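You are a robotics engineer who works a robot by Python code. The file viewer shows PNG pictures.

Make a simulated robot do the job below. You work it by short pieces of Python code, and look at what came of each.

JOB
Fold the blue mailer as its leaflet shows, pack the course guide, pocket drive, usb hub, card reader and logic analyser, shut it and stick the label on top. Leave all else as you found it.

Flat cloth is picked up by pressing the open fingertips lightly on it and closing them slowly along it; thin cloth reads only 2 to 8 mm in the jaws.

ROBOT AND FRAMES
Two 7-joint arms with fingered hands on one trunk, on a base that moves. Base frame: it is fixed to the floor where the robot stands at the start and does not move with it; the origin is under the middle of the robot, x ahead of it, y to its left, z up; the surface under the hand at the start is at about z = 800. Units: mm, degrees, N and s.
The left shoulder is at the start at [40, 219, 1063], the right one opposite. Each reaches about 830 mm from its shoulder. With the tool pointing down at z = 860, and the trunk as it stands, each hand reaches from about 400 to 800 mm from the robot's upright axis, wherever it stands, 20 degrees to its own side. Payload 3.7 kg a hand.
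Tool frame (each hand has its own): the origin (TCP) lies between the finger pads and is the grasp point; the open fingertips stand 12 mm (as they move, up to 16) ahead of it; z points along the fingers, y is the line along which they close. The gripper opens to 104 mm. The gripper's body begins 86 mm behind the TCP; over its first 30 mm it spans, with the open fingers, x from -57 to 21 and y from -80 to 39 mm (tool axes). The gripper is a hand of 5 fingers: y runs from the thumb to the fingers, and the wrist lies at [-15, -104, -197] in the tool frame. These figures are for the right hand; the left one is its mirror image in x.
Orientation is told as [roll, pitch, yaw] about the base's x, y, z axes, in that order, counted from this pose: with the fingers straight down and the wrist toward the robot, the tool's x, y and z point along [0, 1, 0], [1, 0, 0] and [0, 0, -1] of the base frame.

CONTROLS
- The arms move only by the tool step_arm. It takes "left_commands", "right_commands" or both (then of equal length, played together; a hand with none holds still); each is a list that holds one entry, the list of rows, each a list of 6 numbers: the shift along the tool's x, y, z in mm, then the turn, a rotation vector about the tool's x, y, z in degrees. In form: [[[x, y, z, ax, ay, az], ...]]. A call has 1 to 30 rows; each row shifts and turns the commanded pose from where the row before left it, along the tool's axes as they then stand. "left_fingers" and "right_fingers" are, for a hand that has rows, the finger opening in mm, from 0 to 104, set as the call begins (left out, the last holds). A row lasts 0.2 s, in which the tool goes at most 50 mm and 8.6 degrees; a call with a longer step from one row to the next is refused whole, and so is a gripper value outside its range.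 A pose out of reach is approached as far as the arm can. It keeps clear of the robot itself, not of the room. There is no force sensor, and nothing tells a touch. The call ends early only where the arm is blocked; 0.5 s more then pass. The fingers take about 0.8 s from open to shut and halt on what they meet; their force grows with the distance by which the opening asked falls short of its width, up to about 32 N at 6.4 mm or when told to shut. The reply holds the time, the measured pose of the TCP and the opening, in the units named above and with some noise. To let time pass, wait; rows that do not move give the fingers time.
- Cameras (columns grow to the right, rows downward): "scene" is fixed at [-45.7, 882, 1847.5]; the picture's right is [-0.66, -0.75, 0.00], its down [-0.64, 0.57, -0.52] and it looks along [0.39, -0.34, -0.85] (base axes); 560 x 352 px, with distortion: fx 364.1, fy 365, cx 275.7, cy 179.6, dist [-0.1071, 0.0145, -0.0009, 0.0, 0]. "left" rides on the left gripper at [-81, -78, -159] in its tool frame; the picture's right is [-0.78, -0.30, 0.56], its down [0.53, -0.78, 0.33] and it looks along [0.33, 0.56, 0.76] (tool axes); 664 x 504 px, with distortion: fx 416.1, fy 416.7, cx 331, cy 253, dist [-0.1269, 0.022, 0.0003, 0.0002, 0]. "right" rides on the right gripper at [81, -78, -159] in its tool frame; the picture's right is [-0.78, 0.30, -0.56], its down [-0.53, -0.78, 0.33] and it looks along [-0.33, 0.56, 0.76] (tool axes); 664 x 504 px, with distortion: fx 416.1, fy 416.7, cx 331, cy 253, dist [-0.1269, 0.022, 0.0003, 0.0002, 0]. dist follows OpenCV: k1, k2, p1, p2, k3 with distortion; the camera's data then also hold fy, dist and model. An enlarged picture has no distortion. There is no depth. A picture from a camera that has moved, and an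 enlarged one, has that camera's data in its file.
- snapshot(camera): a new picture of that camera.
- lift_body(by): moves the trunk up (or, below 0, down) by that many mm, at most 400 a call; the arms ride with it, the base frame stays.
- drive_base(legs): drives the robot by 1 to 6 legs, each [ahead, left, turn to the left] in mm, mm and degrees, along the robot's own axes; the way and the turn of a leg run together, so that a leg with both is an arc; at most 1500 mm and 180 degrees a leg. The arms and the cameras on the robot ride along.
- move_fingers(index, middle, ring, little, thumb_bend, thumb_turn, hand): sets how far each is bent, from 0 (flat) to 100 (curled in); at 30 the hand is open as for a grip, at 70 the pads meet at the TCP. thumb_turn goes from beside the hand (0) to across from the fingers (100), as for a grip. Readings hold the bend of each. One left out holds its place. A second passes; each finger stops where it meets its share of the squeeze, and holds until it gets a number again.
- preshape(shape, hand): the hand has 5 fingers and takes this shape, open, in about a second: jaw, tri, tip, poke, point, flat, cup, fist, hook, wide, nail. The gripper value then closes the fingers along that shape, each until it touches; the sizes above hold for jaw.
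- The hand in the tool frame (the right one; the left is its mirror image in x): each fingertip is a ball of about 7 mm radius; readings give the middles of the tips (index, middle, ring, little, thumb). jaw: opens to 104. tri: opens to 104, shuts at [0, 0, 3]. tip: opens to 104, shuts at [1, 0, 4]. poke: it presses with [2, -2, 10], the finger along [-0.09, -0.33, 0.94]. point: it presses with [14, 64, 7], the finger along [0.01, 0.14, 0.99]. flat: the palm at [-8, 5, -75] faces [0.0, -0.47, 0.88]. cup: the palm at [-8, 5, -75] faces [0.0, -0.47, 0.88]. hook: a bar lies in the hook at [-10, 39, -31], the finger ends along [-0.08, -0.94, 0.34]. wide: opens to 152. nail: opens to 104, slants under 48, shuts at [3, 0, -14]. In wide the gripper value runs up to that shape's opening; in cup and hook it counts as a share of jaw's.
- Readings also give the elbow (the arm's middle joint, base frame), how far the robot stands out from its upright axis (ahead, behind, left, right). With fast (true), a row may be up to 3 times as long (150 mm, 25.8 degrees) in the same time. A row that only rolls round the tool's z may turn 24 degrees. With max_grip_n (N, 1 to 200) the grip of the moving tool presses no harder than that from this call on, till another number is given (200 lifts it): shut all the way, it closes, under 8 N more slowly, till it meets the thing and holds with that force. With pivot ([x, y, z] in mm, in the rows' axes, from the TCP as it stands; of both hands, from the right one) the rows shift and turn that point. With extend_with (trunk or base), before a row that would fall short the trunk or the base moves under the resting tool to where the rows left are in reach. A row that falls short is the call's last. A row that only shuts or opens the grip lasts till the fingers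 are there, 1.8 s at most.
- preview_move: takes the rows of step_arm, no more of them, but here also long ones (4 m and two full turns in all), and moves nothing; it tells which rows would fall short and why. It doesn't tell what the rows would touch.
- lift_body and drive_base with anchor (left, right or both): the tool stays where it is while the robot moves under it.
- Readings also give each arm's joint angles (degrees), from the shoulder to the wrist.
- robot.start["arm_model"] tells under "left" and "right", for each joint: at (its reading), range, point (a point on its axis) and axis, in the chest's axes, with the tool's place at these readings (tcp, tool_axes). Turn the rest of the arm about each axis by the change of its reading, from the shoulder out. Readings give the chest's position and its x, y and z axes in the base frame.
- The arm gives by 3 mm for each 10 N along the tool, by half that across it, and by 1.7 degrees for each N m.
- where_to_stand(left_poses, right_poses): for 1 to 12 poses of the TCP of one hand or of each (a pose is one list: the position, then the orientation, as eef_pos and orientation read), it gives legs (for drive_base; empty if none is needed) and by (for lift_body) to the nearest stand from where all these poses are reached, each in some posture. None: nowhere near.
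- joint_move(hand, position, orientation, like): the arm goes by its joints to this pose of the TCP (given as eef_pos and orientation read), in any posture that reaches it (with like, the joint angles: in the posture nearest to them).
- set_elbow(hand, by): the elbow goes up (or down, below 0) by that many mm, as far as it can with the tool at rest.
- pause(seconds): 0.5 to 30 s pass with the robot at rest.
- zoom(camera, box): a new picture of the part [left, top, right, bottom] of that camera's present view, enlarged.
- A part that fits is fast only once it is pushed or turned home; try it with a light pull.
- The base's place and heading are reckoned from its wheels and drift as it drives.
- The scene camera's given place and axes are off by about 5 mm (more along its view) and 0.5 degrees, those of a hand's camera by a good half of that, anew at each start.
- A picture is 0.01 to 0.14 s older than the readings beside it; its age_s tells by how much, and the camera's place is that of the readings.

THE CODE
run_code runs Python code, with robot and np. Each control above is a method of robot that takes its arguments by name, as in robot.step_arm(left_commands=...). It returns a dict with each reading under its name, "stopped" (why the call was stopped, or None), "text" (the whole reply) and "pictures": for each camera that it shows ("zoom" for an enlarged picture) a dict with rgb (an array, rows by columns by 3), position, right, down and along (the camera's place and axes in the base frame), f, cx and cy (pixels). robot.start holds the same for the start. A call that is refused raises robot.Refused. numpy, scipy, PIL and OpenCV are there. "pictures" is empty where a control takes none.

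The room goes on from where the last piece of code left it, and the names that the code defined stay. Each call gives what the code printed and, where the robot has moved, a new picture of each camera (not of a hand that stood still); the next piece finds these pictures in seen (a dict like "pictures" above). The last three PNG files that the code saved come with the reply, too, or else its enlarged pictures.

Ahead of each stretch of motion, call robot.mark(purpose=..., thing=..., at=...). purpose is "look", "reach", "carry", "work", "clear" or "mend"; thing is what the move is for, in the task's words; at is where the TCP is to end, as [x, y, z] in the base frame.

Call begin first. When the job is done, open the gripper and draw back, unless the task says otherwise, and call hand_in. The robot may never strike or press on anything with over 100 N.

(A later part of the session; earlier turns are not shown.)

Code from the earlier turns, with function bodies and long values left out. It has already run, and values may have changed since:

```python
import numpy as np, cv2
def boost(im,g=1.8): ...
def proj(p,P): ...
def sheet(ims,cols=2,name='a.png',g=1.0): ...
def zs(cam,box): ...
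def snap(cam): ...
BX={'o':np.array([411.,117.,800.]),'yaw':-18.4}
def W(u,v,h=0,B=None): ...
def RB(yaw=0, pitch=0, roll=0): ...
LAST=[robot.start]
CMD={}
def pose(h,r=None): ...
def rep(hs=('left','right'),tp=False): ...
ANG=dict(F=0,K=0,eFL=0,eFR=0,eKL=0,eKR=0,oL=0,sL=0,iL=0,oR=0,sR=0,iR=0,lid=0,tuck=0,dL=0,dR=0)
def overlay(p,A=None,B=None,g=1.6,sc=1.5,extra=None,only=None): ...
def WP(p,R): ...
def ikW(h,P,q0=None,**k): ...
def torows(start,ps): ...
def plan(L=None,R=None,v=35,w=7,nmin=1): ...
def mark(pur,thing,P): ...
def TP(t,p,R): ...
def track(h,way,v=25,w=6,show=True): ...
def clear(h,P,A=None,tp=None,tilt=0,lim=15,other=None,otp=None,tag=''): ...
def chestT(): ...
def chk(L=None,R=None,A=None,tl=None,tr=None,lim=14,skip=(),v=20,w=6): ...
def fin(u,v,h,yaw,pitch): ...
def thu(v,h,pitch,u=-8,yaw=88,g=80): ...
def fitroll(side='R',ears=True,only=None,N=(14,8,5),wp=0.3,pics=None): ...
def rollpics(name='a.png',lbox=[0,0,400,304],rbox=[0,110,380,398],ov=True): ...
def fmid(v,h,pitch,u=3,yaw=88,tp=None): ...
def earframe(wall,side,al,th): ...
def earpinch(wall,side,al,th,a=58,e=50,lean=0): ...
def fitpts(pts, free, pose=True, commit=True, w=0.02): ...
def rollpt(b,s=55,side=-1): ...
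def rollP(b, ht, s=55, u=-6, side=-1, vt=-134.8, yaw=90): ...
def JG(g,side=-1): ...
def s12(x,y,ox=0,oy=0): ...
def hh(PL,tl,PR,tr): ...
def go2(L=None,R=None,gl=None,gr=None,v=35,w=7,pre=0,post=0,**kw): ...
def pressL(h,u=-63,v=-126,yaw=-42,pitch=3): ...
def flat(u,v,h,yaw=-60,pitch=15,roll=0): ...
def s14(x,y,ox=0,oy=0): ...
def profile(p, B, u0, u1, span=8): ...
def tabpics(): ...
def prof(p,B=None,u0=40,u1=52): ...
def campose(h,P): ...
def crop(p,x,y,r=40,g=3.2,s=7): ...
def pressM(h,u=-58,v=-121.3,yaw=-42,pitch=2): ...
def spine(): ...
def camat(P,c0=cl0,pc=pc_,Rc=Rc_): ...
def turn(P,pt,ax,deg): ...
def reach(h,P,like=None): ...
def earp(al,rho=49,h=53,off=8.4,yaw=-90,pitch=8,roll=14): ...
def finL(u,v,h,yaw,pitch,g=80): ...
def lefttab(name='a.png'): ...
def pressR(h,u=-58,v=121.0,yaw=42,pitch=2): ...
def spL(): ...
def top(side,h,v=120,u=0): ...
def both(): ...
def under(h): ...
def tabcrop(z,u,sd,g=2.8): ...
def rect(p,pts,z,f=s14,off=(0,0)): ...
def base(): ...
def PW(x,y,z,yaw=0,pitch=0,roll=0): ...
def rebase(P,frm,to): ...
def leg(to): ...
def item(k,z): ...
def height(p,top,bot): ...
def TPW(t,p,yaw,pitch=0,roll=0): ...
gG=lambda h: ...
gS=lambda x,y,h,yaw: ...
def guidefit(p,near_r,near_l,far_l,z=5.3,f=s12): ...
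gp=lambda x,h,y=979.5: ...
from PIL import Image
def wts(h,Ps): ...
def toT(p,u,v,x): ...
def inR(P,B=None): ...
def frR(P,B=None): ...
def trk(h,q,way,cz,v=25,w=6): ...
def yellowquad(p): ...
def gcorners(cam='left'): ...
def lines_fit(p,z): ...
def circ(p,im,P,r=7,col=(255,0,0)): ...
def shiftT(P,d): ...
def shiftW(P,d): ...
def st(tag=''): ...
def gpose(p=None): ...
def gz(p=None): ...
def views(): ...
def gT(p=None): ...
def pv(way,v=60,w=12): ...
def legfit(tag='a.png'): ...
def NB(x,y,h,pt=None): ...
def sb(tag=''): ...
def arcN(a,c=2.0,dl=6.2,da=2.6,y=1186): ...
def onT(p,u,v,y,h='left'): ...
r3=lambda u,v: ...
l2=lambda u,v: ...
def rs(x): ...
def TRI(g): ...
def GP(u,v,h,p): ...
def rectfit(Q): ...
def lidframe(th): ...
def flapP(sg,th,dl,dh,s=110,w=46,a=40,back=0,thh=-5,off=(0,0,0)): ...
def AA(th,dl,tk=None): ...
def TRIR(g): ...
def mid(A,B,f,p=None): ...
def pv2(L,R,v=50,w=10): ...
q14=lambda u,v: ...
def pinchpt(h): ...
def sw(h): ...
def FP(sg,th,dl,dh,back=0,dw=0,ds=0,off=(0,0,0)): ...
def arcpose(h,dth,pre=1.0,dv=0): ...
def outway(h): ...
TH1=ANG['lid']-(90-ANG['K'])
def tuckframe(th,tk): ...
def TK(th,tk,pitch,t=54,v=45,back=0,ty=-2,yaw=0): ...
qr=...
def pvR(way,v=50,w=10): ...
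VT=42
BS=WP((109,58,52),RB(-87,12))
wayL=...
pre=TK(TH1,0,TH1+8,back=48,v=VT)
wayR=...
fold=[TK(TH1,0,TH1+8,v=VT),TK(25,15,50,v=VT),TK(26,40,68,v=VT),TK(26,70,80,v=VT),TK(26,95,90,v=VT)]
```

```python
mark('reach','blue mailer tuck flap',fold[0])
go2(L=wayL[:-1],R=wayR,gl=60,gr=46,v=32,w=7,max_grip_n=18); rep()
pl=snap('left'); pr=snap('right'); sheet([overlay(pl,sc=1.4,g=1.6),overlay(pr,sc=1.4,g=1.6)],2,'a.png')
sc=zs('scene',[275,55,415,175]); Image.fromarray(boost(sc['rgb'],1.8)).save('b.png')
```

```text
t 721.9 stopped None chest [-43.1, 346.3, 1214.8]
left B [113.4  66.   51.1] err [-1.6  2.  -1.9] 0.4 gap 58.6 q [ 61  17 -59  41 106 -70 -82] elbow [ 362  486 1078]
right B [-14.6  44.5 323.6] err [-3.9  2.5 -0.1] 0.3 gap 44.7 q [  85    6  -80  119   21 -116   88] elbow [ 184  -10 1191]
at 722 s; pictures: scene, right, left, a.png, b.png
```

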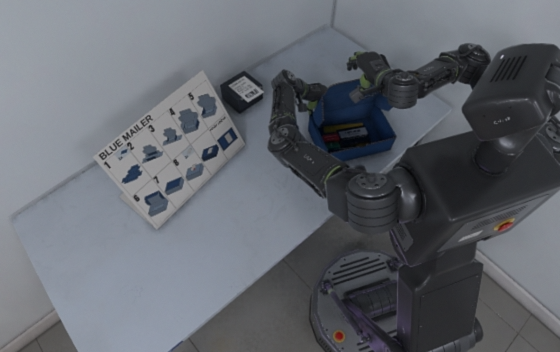

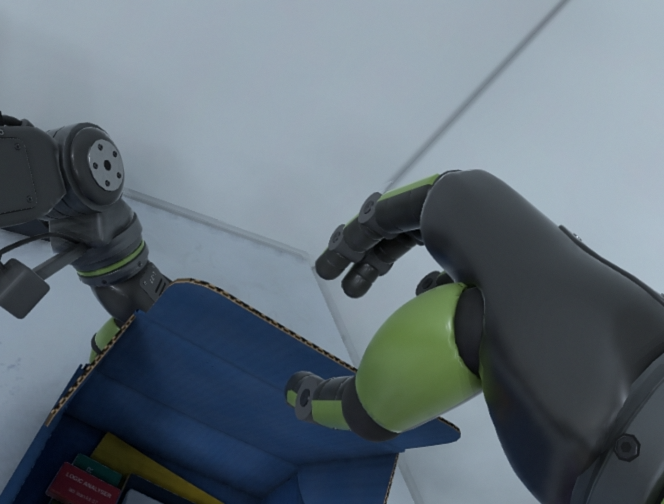

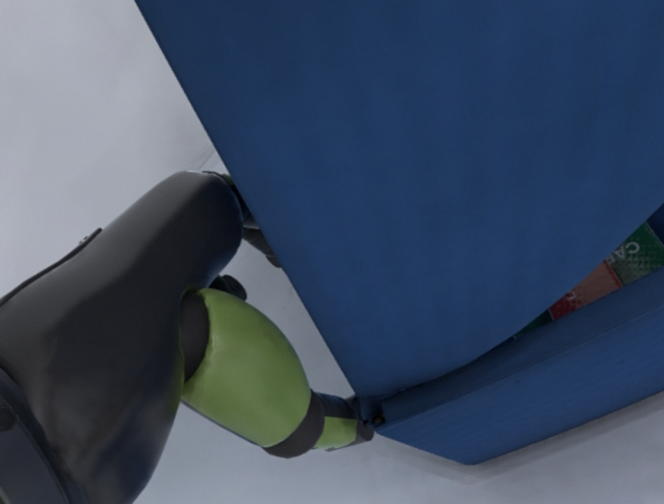

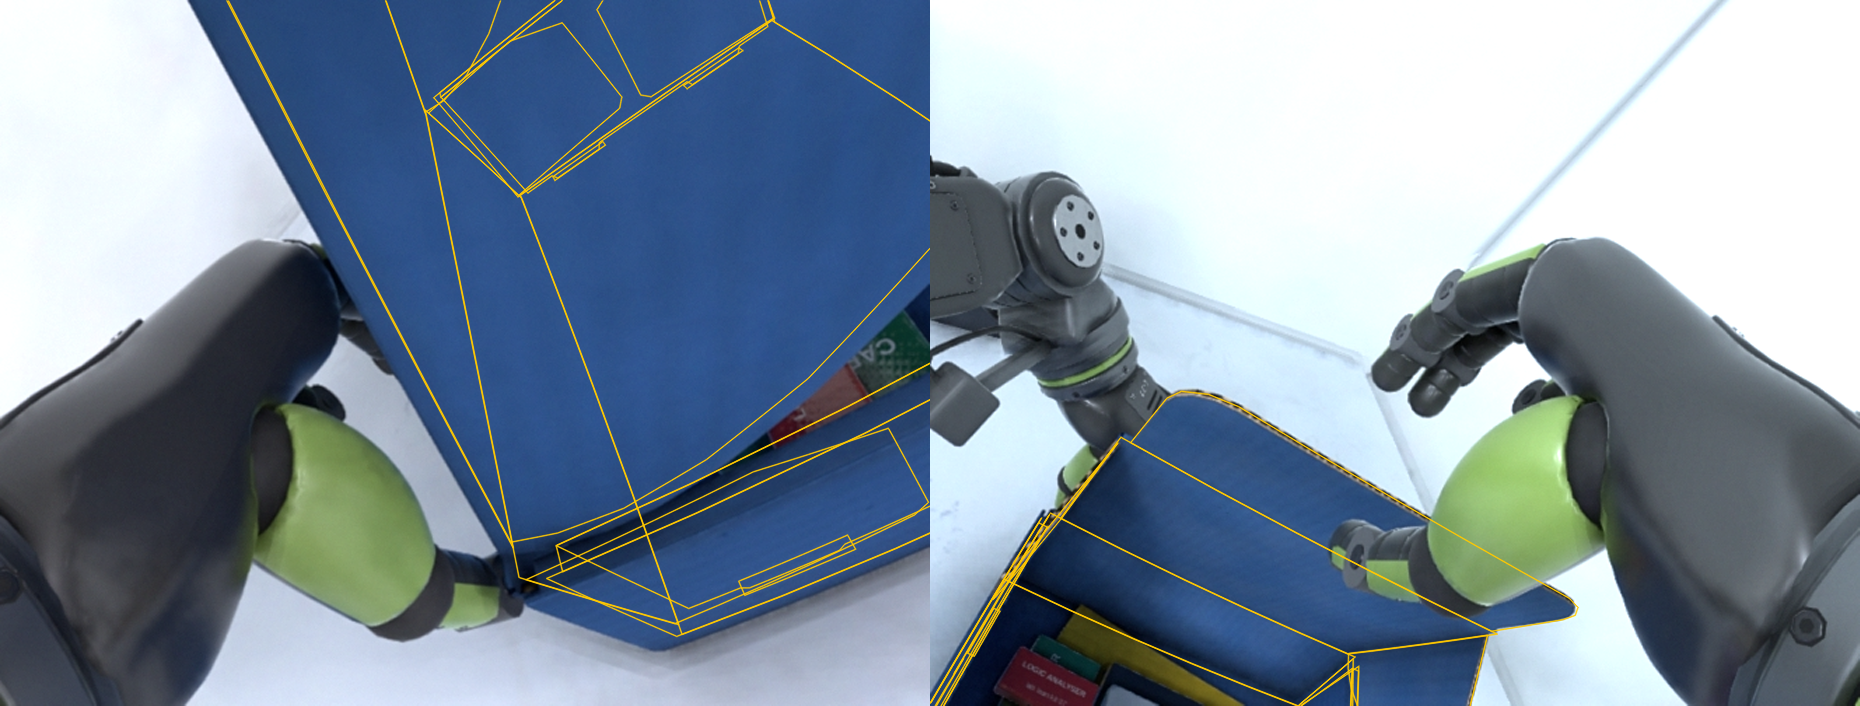

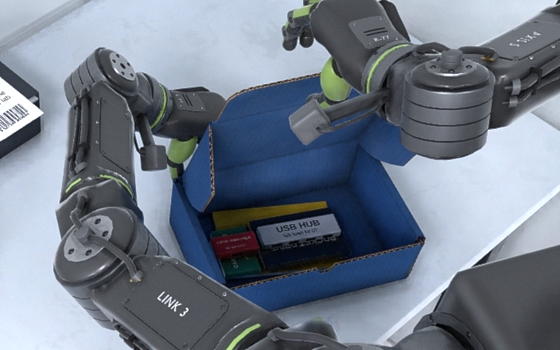

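```python
BS=WP((111.5,58,53),RB(-87,12)); g0=shiftW(fold[0],W(2,0,0)-W(0,0,0))
go2(L=[BS],R=[g0],v=16); go2(R=[g0],gr=0,post=3,max_grip_n=18); rep(tp=True)
C,d,no=tuckframe(TH1,0); P=pinchpt('right')-C; print('t',P@d,'n',P@no)
pr=snap('right'); Image.fromarray(overlay(pr,sc=1.4,g=1.8)).save('a.png')
```

```text
t 725.6 stopped None chest [-43.0, 345.9, 1215.1]
left B [111.   59.2  51.6] err [-0.5  1.2 -1.4] 0.5 gap 58.6 q [ 61  17 -60  42 105 -69 -81] elbow [ 360  484 1074]
   tipsB [[103.4, 21.2, 55.8], [121.8, 23.0, 55.7], [134.9, 79.9, 104.7], [146.2, 81.8, 110.6], [108.9, 95.8, 40.3]] 
   tipsT [[-9.5, 37.6, 4.0], [8.9, 36.7, 3.8], [24.6, -7.6, -56.2], [36.0, -7.6, -62.3], [-0.2, -38.2, 3.2]] [47.0, 47.0, 95.0, 96.0, 48.0, 100.0]
right B [ 11.7  43.7 282.1] err [-3.2  1.7  0.2] 0.3 gap 0.0 q [  84    8  -87  115   19 -108   93] elbow [ 177  -21 1181]
   tipsB [[17.5, 54.2, 279.6], [17.7, 35.0, 282.5], [-23.9, 19.1, 332.5], [-29.1, 8.1, 336.6], [6.9, 44.1, 276.0]] 
   tipsT [[10.5, 3.8, 5.0], [-8.7, 5.4, 2.6], [-24.9, -6.4, -61.3], [-35.9, -8.9, -67.3], [0.4, -7.2, 3.0]] [67.0, 71.0, 99.0, 100.0, 70.0, 100.0]
t 54.78245755397213 n -0.36418814252516546
at 726 s; pictures: scene, right, left, a.png
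```

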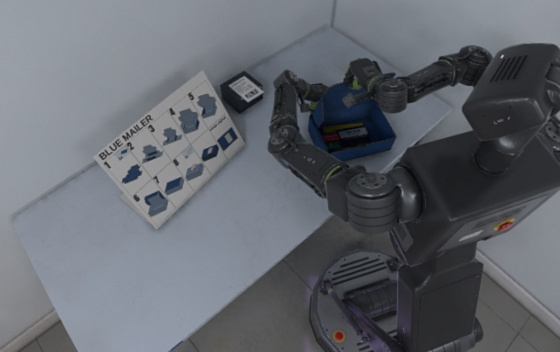

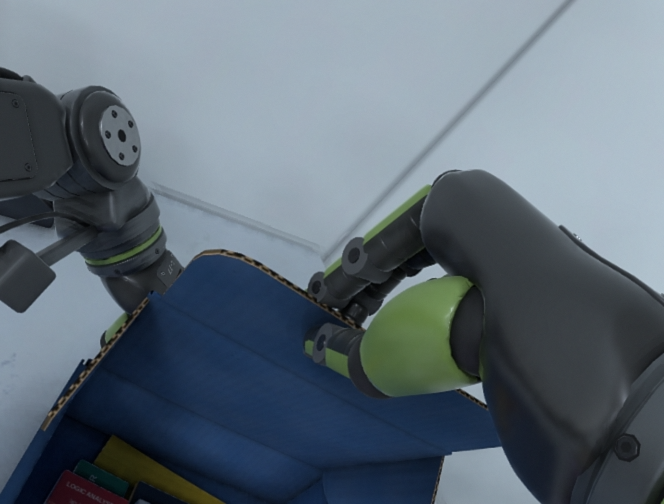

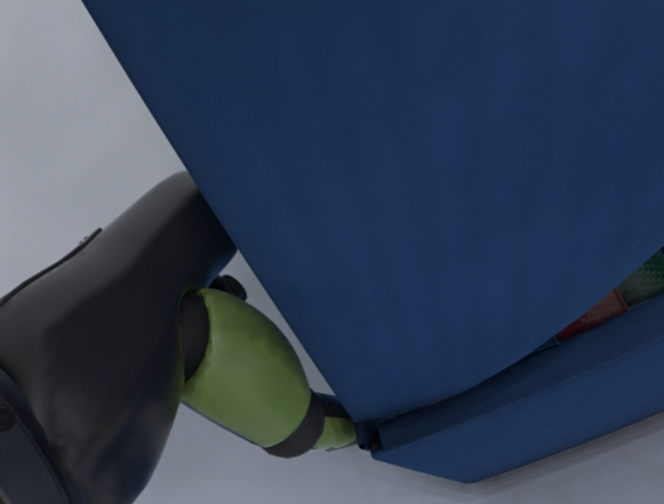

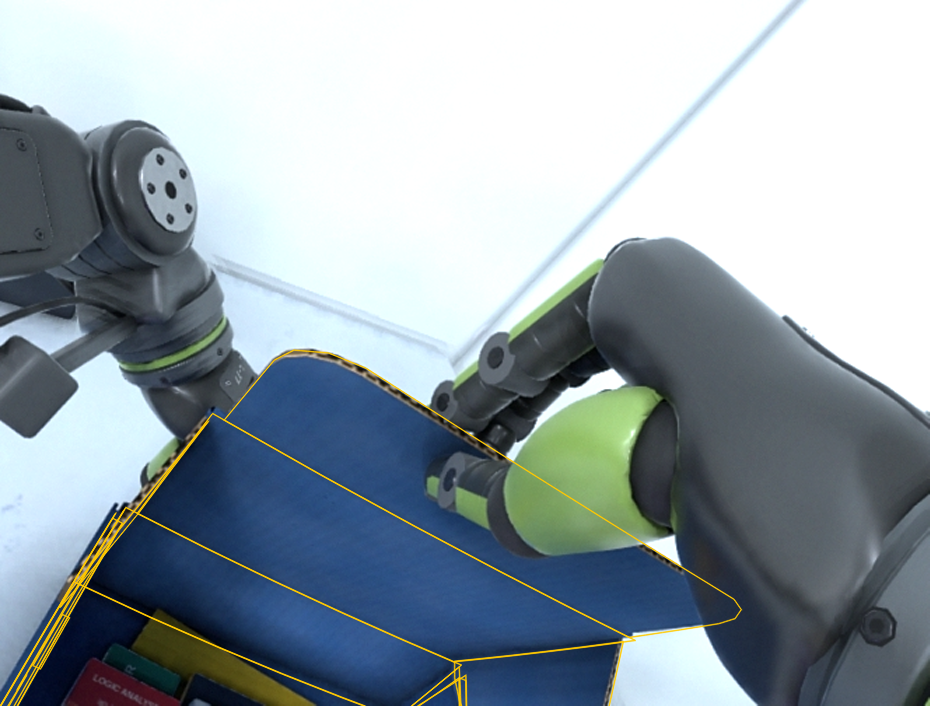

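```python
mark('work','blue mailer tuck flap',TK(27,97,92,v=VT))
go2(R=[TK(24,8,43,v=VT,t=54),TK(26,20,56,v=VT,t=53),TK(27,36,68,v=VT,t=52.5),TK(27,52,76,v=VT,t=52.5)],v=10,w=4.5); rep(tp=False); print(pinchpt('right').round(1))
pl=snap('left'); pr=snap('right'); A=AA(27,84,52); sheet([overlay(pl,A,sc=1.4,g=1.8),overlay(pr,A,sc=1.4,g=1.8)],2,'a.png')
sc=zs('scene',[275,55,415,175]); Image.fromarray(boost(sc['rgb'],1.8)).save('b.png')
```

```text
t 729.4 stopped None chest [-42.9, 346.5, 1212.8]
left B [111.7  59.9  51.9] err [ 0.2  1.9 -1.1] 0.4 gap 58.6 q [ 62  18 -62  43 108 -68 -81] elbow [ 366  489 1076]
right B [-40.   41.2 236.9] err [-4.2 -0.8  2.7] 0.7 gap 0.0 q [ 40   9 -92 109 -75 -96  81] elbow [ 72  22 968]
[-36.3  41.7 236.4]
at 729 s; pictures: scene, right, a.png, b.png
```

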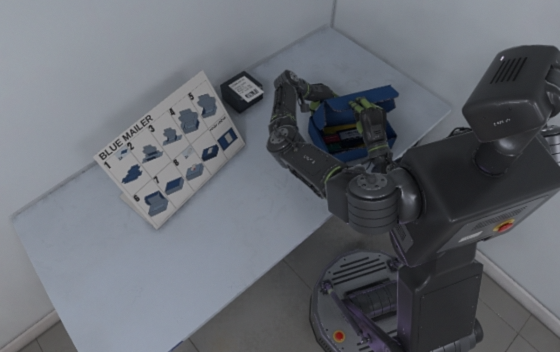

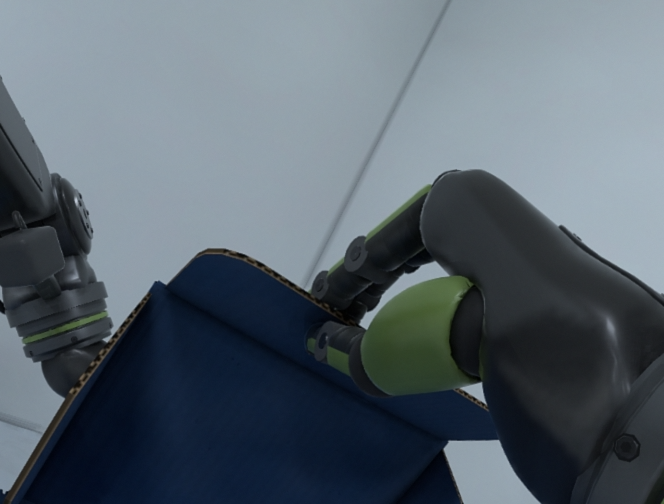

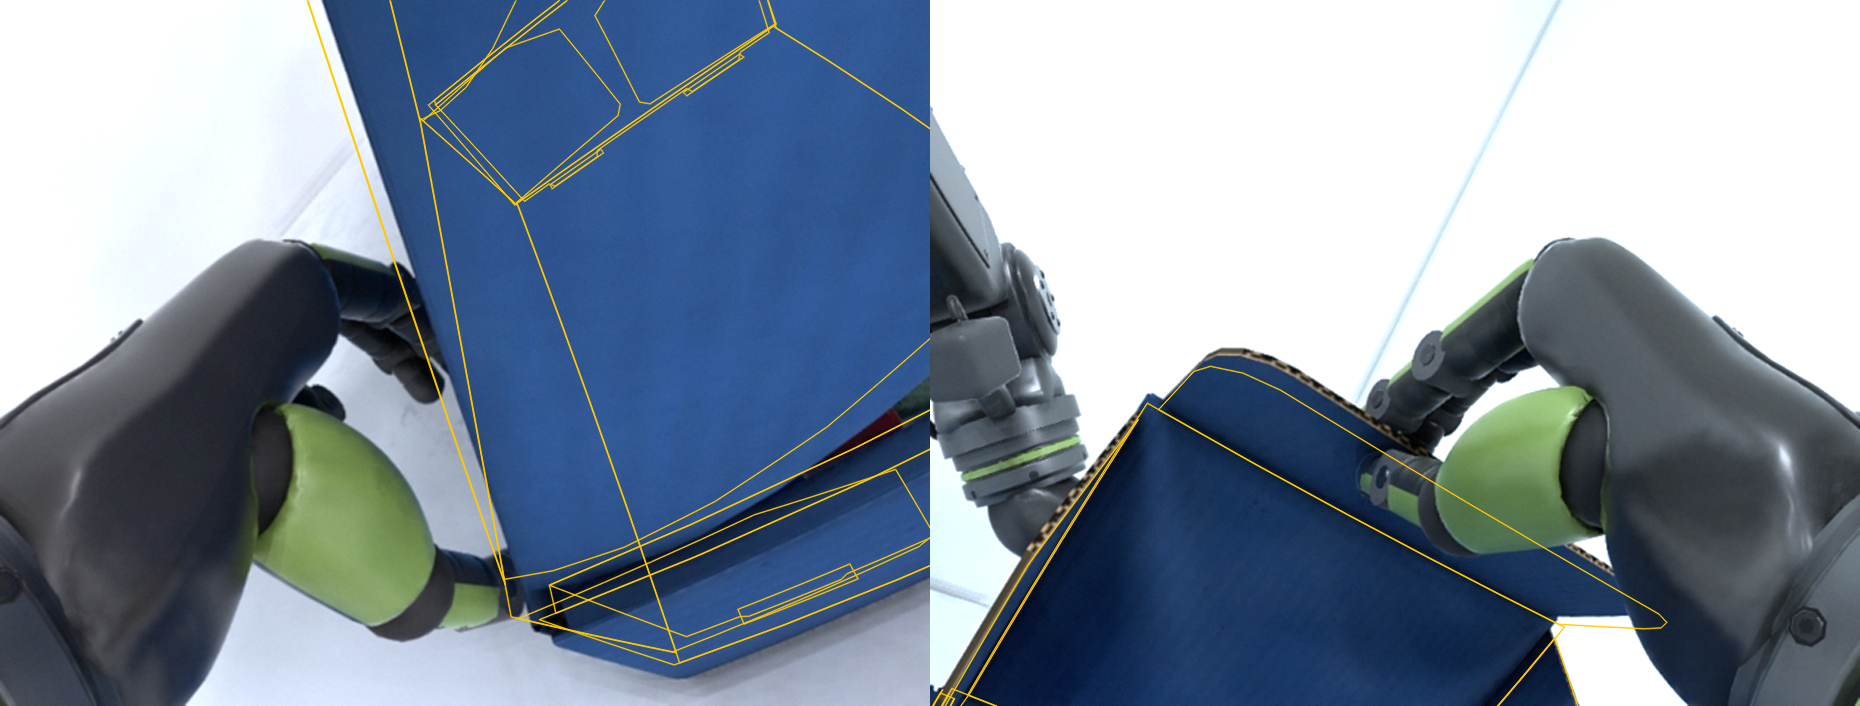

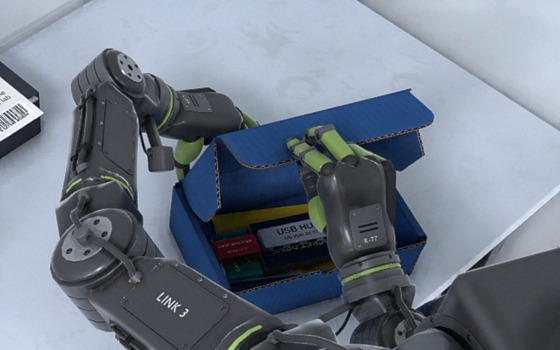

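```python
way=[TK(28,68,83,v=VT,t=52.5),TK(28,84,89,v=VT,t=53),TK(28,100,95,v=VT,t=53.5)]
print(pvR(way,v=10,w=4.5)); clear('right',way[-1],AA(28,85,98),TRIR(2),lim=25,other=CMD['left'])
go2(R=way,v=10,w=4.5); rep(tp=False); print(pinchpt('right').round(1))
pl=snap('left'); pr=snap('right'); A=AA(28,84,96); sheet([overlay(pl,A,sc=1.4,g=1.8),overlay(pr,A,sc=1.4,g=1.8)],2,'a.png')
sc=zs('scene',[275,55,415,175]); Image.fromarray(boost(sc['rgb'],1.8)).save('b.png')
```

```text
(5, 'every row is in reach')
 right [-30, 42, 189] tuck:thumbtip -5; table:wrist 16
t 730.9 stopped None chest [-45.4, 347.9, 1213.3]
left B [109.4  58.8  52.3] err [-2.1  0.8 -0.7] 0.4 gap 58.6 q [ 62  17 -62  42 108 -68 -81] elbow [ 364  485 1077]
right B [-34.8  42.7 193.7] err [-5.2  0.7  4.9] 1.6 gap 0.0 q [ 36   7 -96  85 -96 -98 102] elbow [ 61  36 955]
[-31.   43.1 193.7]
at 731 s; pictures: scene, right, a.png, b.png
```

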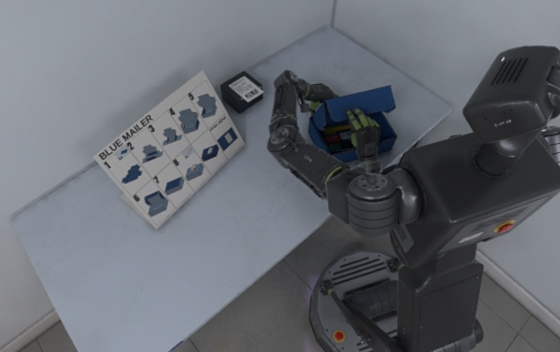

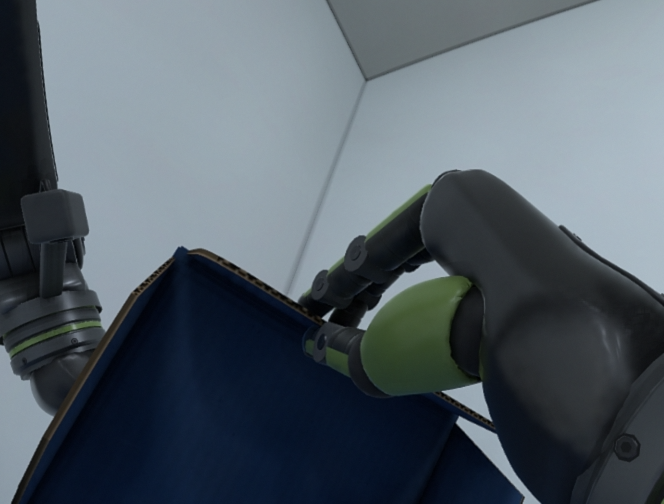

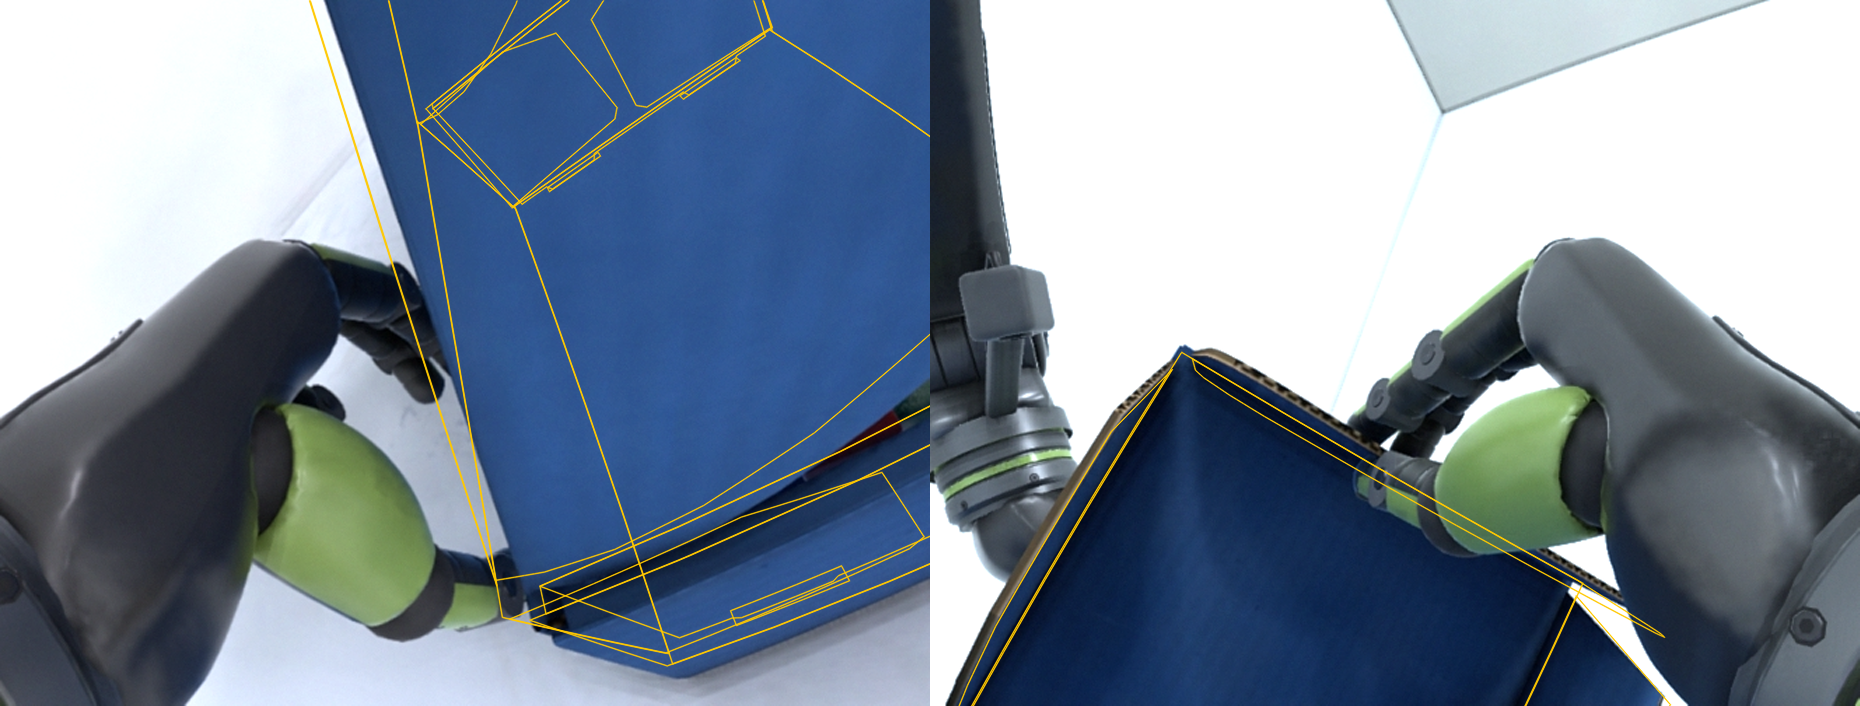

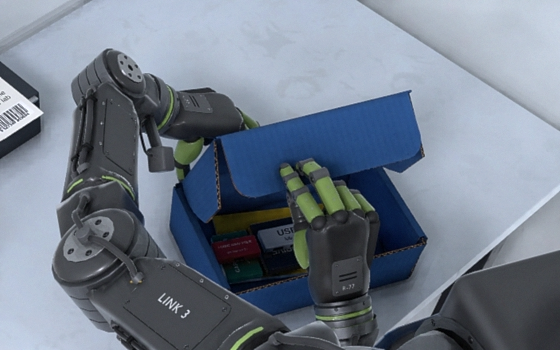

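```python
THB=np.array([0,-33.3,2.8])
def TT(th,tk,t,pitch,dn=0,v=VT,du=0):
    C,d,no=tuckframe(th,tk); return TP(THB,C+t*d+(8.2+dn)*no+[du,v,0],RB(0,pitch))
w1=[TK(27,80,85,v=VT),TK(26,56,68,v=VT)]
w2=[TK(26,52,62,v=VT,t=80),TT(26,48,98,50,dn=-8),TT(26,48,92,38,dn=22),TT(26,48,60,28,dn=18)]
print(pvR(w1+w2,v=15,w=6))
for P in w2: clear('right',P,AA(25,83,48),TRIR(52),lim=16)
mark('reach','blue mailer tuck flap',w2[-1])
go2(R=w1,v=16,w=6); go2(R=w2,gr=52,v=18,w=7,pre=1); rep()
pl=snap('left'); pr=snap('right'); A=AA(25,83,48); sheet([overlay(pl,A,sc=1.4,g=1.8),overlay(pr,A,sc=1.4,g=1.8)],2,'a.png')
sc=zs('scene',[275,55,415,175]); Image.fromarray(boost(sc['rgb'],1.8)).save('b.png')
```

```text
(14, 'every row is in reach')
 right [-59, 42, 243] 
 right [-54, 42, 277] 
 right [-34, 42, 300] 
 right [-1, 42, 282] tuck:thumbtip 15
t 735.5 stopped None chest [-41.2, 347.0, 1212.9]
left B [110.7  59.   52.2] err [-0.8  1.  -0.8] 0.4 gap 58.6 q [ 62  18 -62  43 108 -68 -81] elbow [ 365  489 1076]
right B [ -4.9  43.6 283.1] err [-3.7  1.6  0.7] 0.2 gap 52.3 q [  50   -3  -59  117  -16 -112   52] elbow [ 140   61 1021]
at 736 s; pictures: scene, right, a.png, b.png
```

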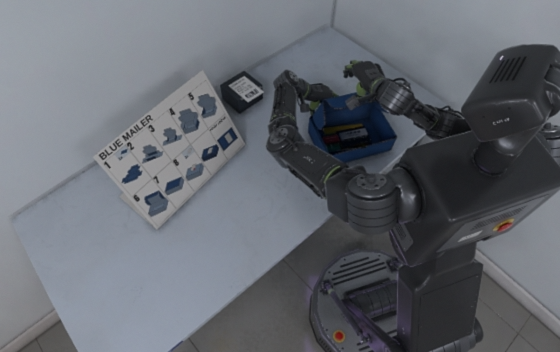

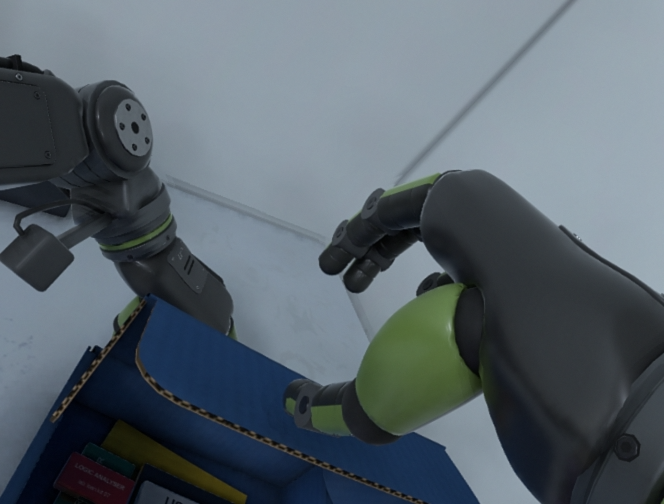

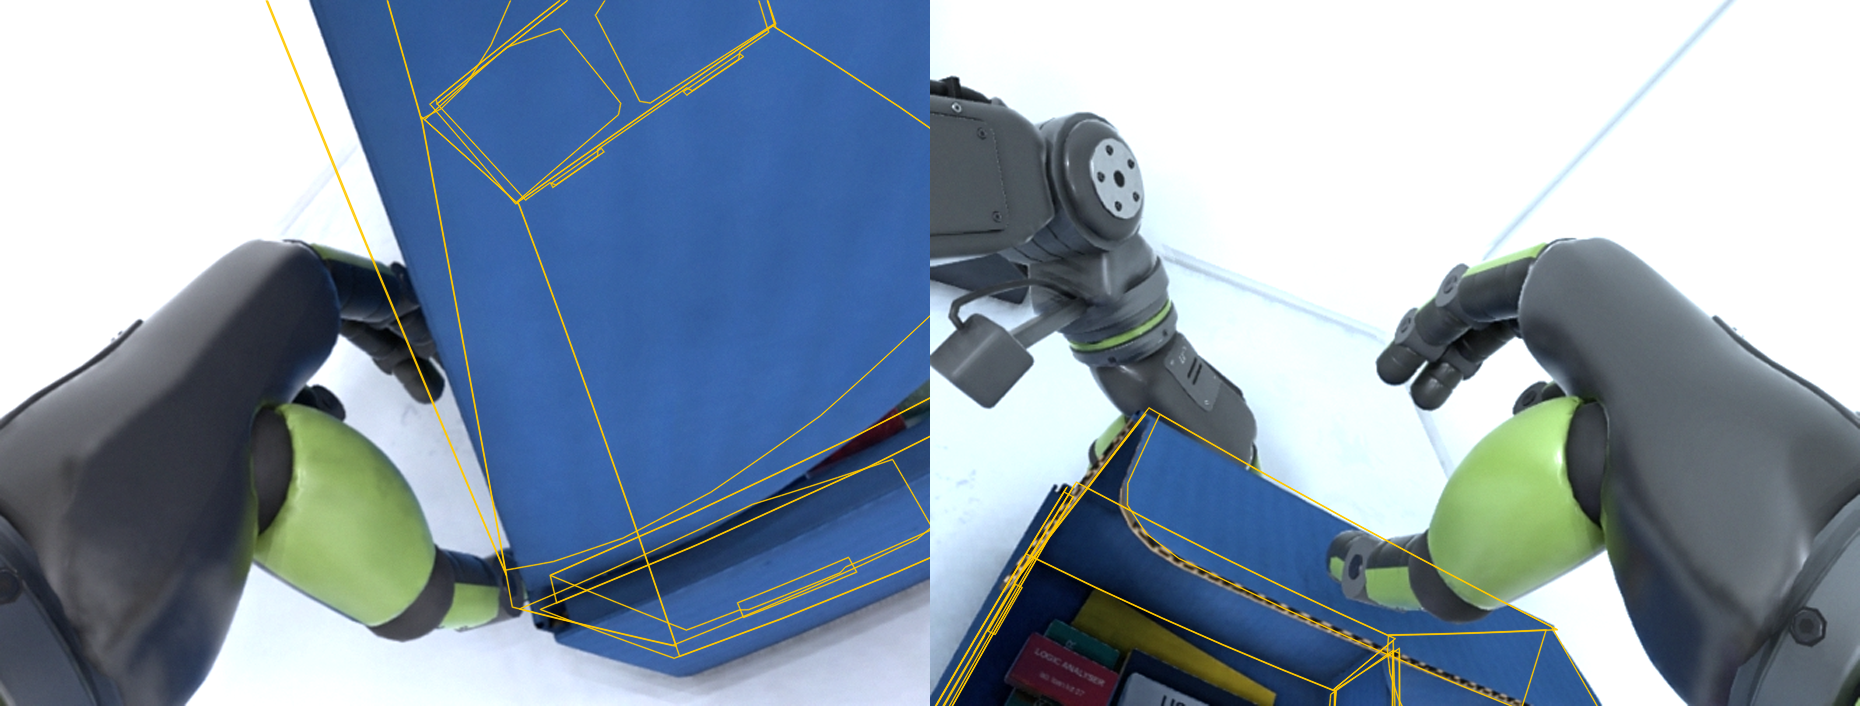

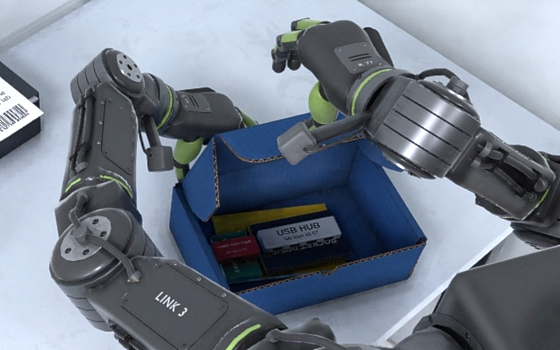

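```python
ANG.update(A)
fitpts([(pl,'oL',3,q14(680,677)),(pl,'oL',2,q14(553,636)),(pl,'K',2,q14(533,624)),(pr,'lid',2,q14(1144,409)),(pr,'lid',1,q14(1554,626)),(pr,'lid',0,q14(1390,637)),(pr,'oL',2,q14(1054,486)),(pr,'tuck',5,q14(1160,548)),(pr,'tuck',8,q14(1121,478))],['lid','K','tuck'])
TH2=ANG['lid']-(90-ANG['K']); print(TH2,lidframe(TH2)[0]); clear('left',pose('left'),lim=25); clear('right',pose('right'),lim=25)
sheet([overlay(pl,sc=1.4,g=1.8),overlay(pr,sc=1.4,g=1.8)],2,'a.png')
```

```text
res mm [1.9 1.4 0.6 3.7 0.3 6.2 2.7 2.6 1.8] [387.9 165.5 -25.2] {'lid': 27.9, 'K': 86.1, 'tuck': 47.8}
23.994920118856413 [87.42857899  0.         80.01326367]
 left [112, 54, 52] K:index 7; eKL:thumb 18; lid:index 8; dL:thumb 15; oL:thumb 23; iL:thumb 23
 right [-4, 39, 283] tuck:thumbtip 12
at 736 s; pictures: a.png
```

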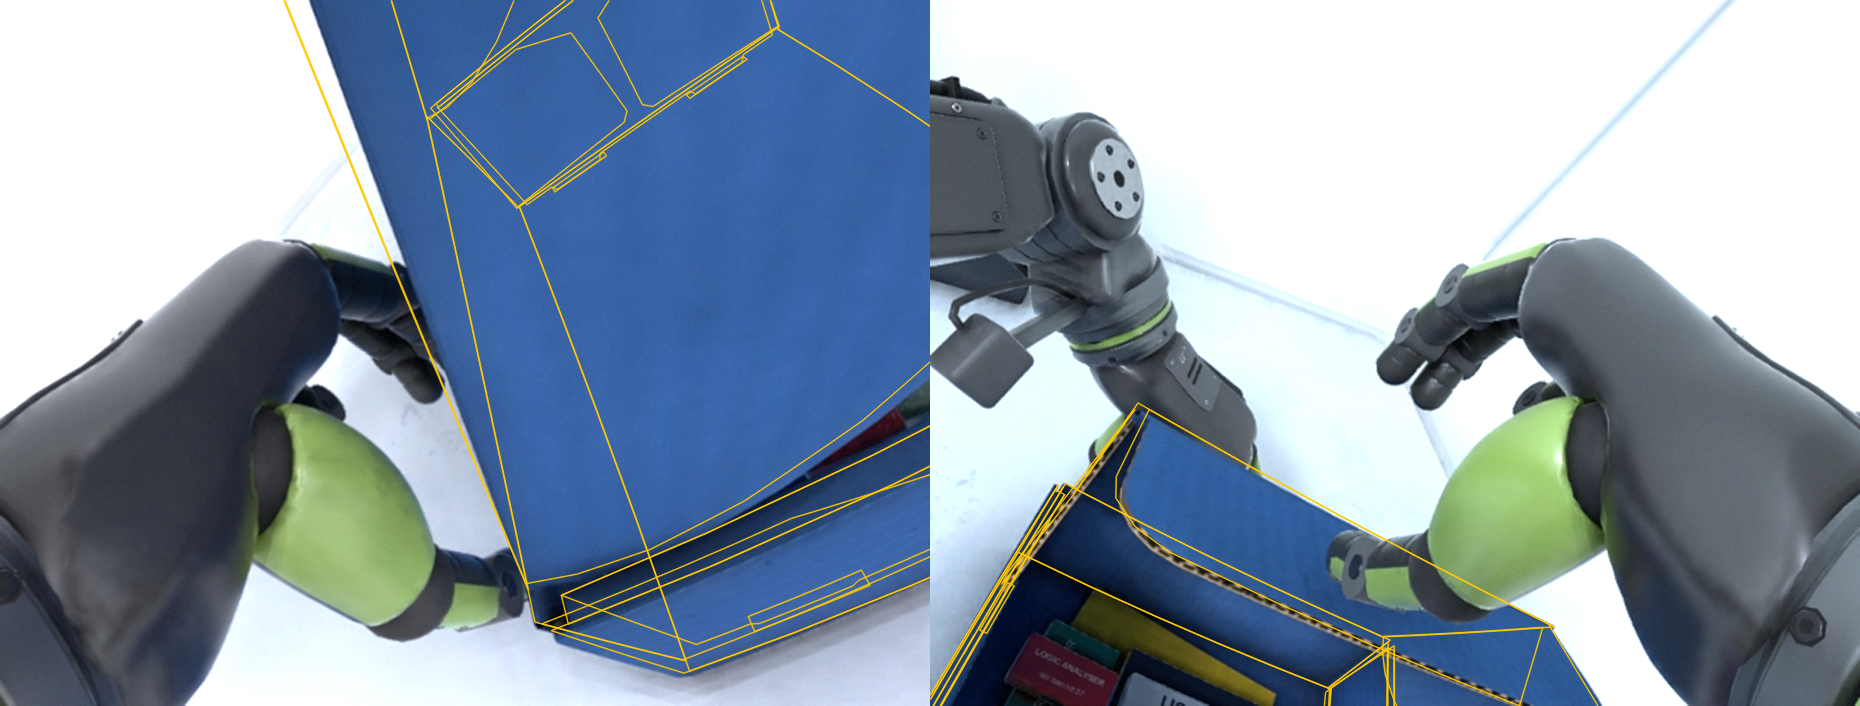

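```python
VT=24
BS=WP((104.5,54,53),RB(-83,12))
way=[TT(TH2,48,58,28,dn=4,v=30,du=3),TT(33,56,58,28,v=VT,du=3),TT(40,68,56,28,v=VT,du=4),TT(45,82,53,26,v=VT,du=6,dn=-2),TT(48,96,50,24,v=VT,du=7,dn=-4),TT(52,102,48,22,v=VT,du=8,dn=-5)]
print(pvR(way,v=10,w=4.5)); clear('right',way[-1],AA(52,87,102),TRIR(52),lim=25,other=BS)
mark('work','blue mailer lid',way[-1])
go2(L=[BS],R=way[:1],v=8); go2(R=way[1:],v=12,w=4.5); rep(tp=True)
pl=snap('left'); pr=snap('right'); A=AA(52,87,100); sheet([overlay(pl,A,sc=1.4,g=1.8),overlay(pr,A,sc=1.4,g=1.8)],2,'a.png')
sc=zs('scene',[285,75,405,178]); Image.fromarray(boost(sc['rgb'],1.8)).save('b.png')
```

```text
(16, 'every row is in reach')
 right [-24, 24, 151] lid:ring 1; tuck:thumbtip -6
t 739.1 stopped None chest [-43.7, 347.4, 1212.3]
left B [103.8  55.2  52.6] err [-0.7  1.2 -0.4] 0.4 gap 58.6 q [ 60  22 -63  52 106 -63 -73] elbow [ 362  513 1067]
   tipsB [[98.8, 16.7, 56.6], [117.0, 19.8, 56.5], [126.2, 77.1, 105.9], [137.4, 79.7, 111.8], [99.2, 91.6, 41.5]] 
   tipsT [[-9.5, 37.6, 4.0], [8.9, 36.7, 3.8], [24.6, -7.6, -56.2], [36.0, -7.6, -62.3], [-0.2, -38.2, 3.2]] [47.0, 47.0, 95.0, 96.0, 48.0, 100.0]
right B [-29.   24.3 153.2] err [-5.   0.3  2. ] 0.4 gap 51.7 q [  39    7  -69  117  -17 -103   65] elbow [ 78  26 972]
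   tipsB [[3.3, 33.5, 162.4], [1.5, 15.3, 162.1], [-56.5, -0.2, 202.4], [-60.0, -11.7, 206.3], [-59.1, 24.6, 137.9]] 
   tipsT [[9.0, 33.4, 3.8], [-9.1, 31.5, 3.3], [-24.4, -6.9, -56.0], [-35.9, -8.7, -61.0], [0.4, -33.7, 2.7]] [50.0, 51.0, 95.0, 96.0, 50.0, 100.0]
at 739 s; pictures: scene, right, left, a.png, b.png
```

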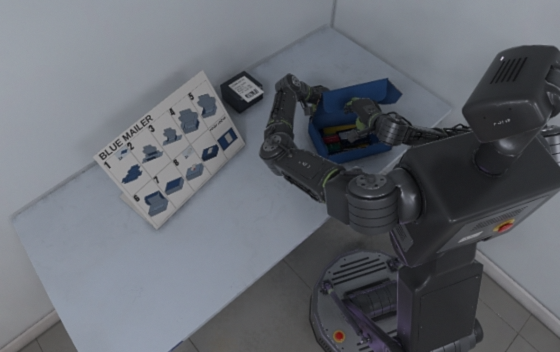

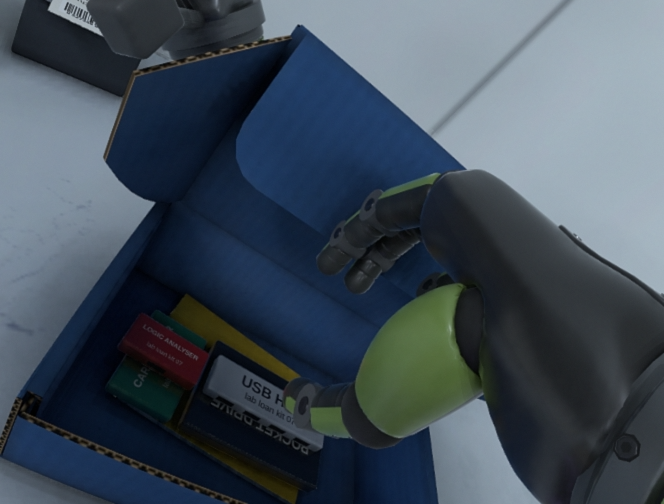

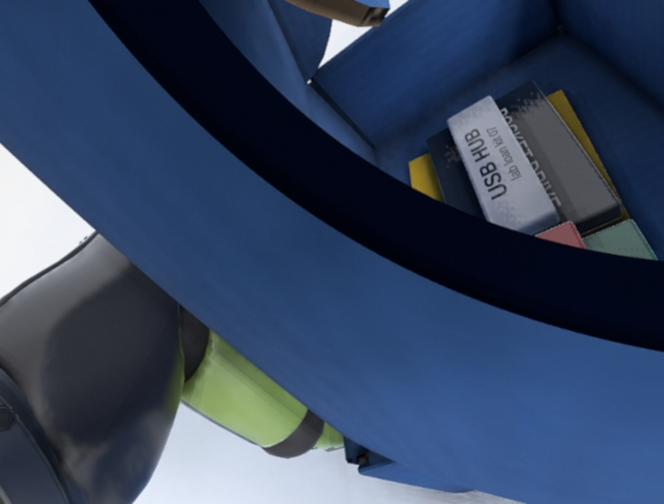

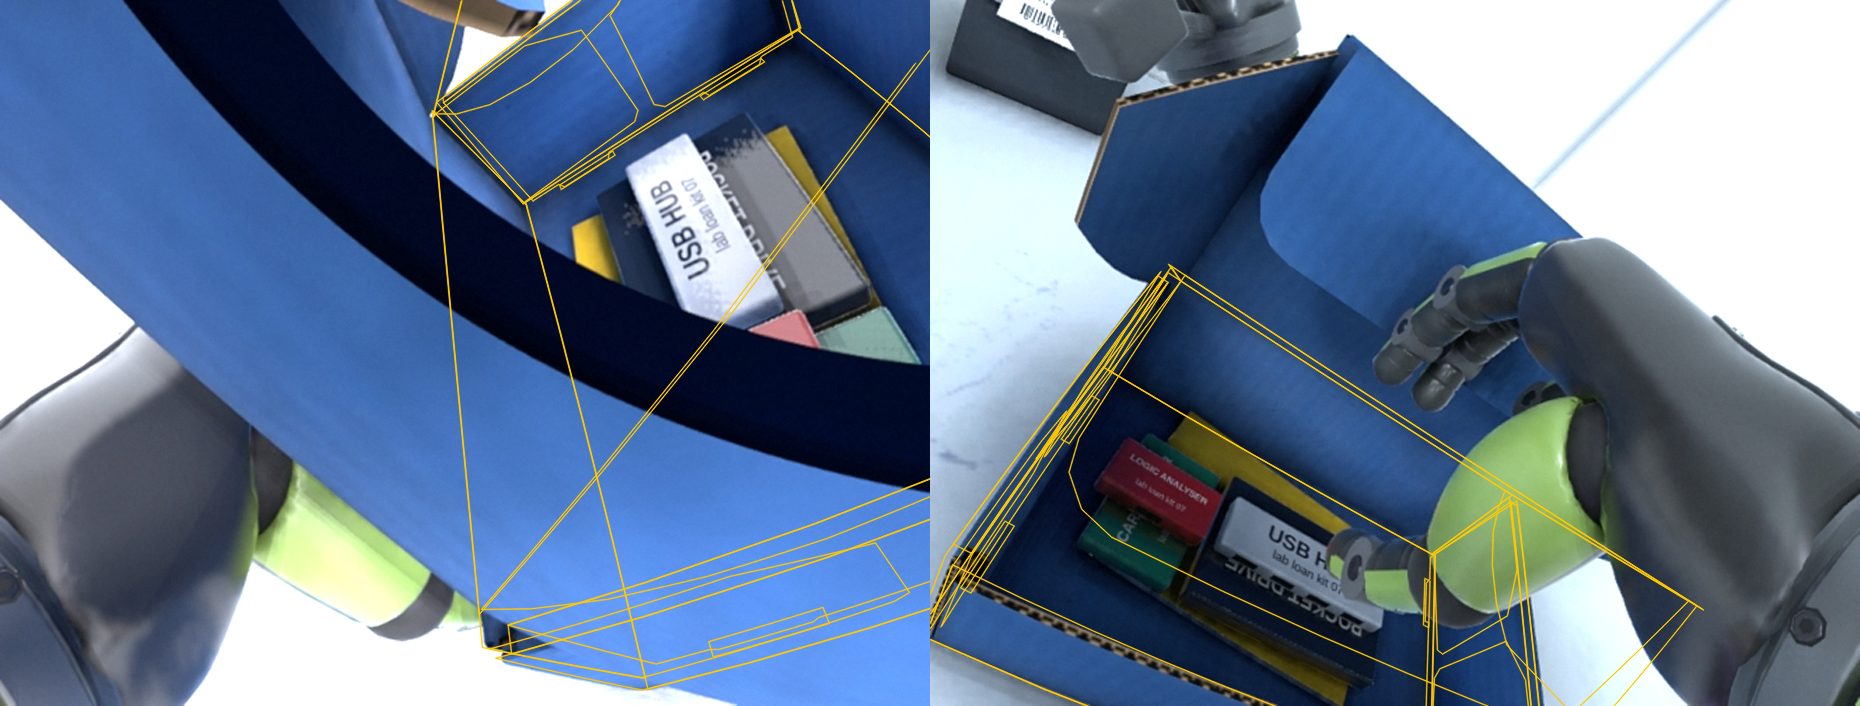

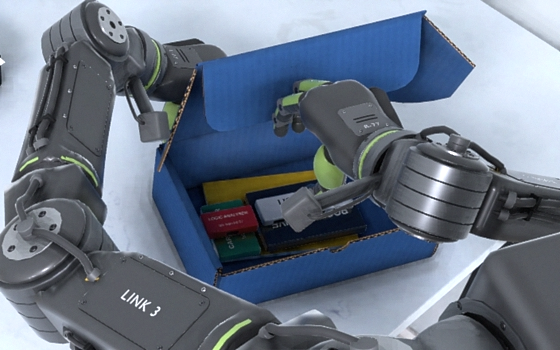

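```python
import inspect
pS=snap('scene'); pL=snap('left'); pR=snap('right')
uv=proj(pS,W(40,0,120))[0]; print(uv)
zS=zs('scene',[uv[0]-80,uv[1]-50,uv[0]+80,uv[1]+50])
sheet([cv2.resize(boost(pL['rgb'],1.4),None,fx=1.4,fy=1.4),cv2.resize(boost(pR['rgb'],1.4),None,fx=1.4,fy=1.4)],2,'a.png')
Image.fromarray(cv2.resize(boost(zS['rgb'],1.3),None,fx=2.4,fy=2.4,interpolation=cv2.INTER_CUBIC)).save('b.png')
print(ANG,BX)
```

```text
[347.87796715 111.89109459]
{'F': 87.8, 'K': np.float64(86.05974726412956), 'eFL': 90, 'eFR': 90, 'eKL': 90, 'eKR': 90, 'oL': 90, 'sL': 90, 'iL': 90, 'oR': 90, 'sR': 90, 'iR': 90, 'lid': np.float64(27.935172854726858), 'tuck': np.float64(47.835051807826694), 'dL': 83, 'dR': 83, 'bz': 0, 'bp': 0, 'br': 0} {'o': array([387.8908896 , 165.47818447, 801.7       ]), 'yaw': np.float64(-25.15937537881579)}
at 739 s; pictures: a.png, b.png
```

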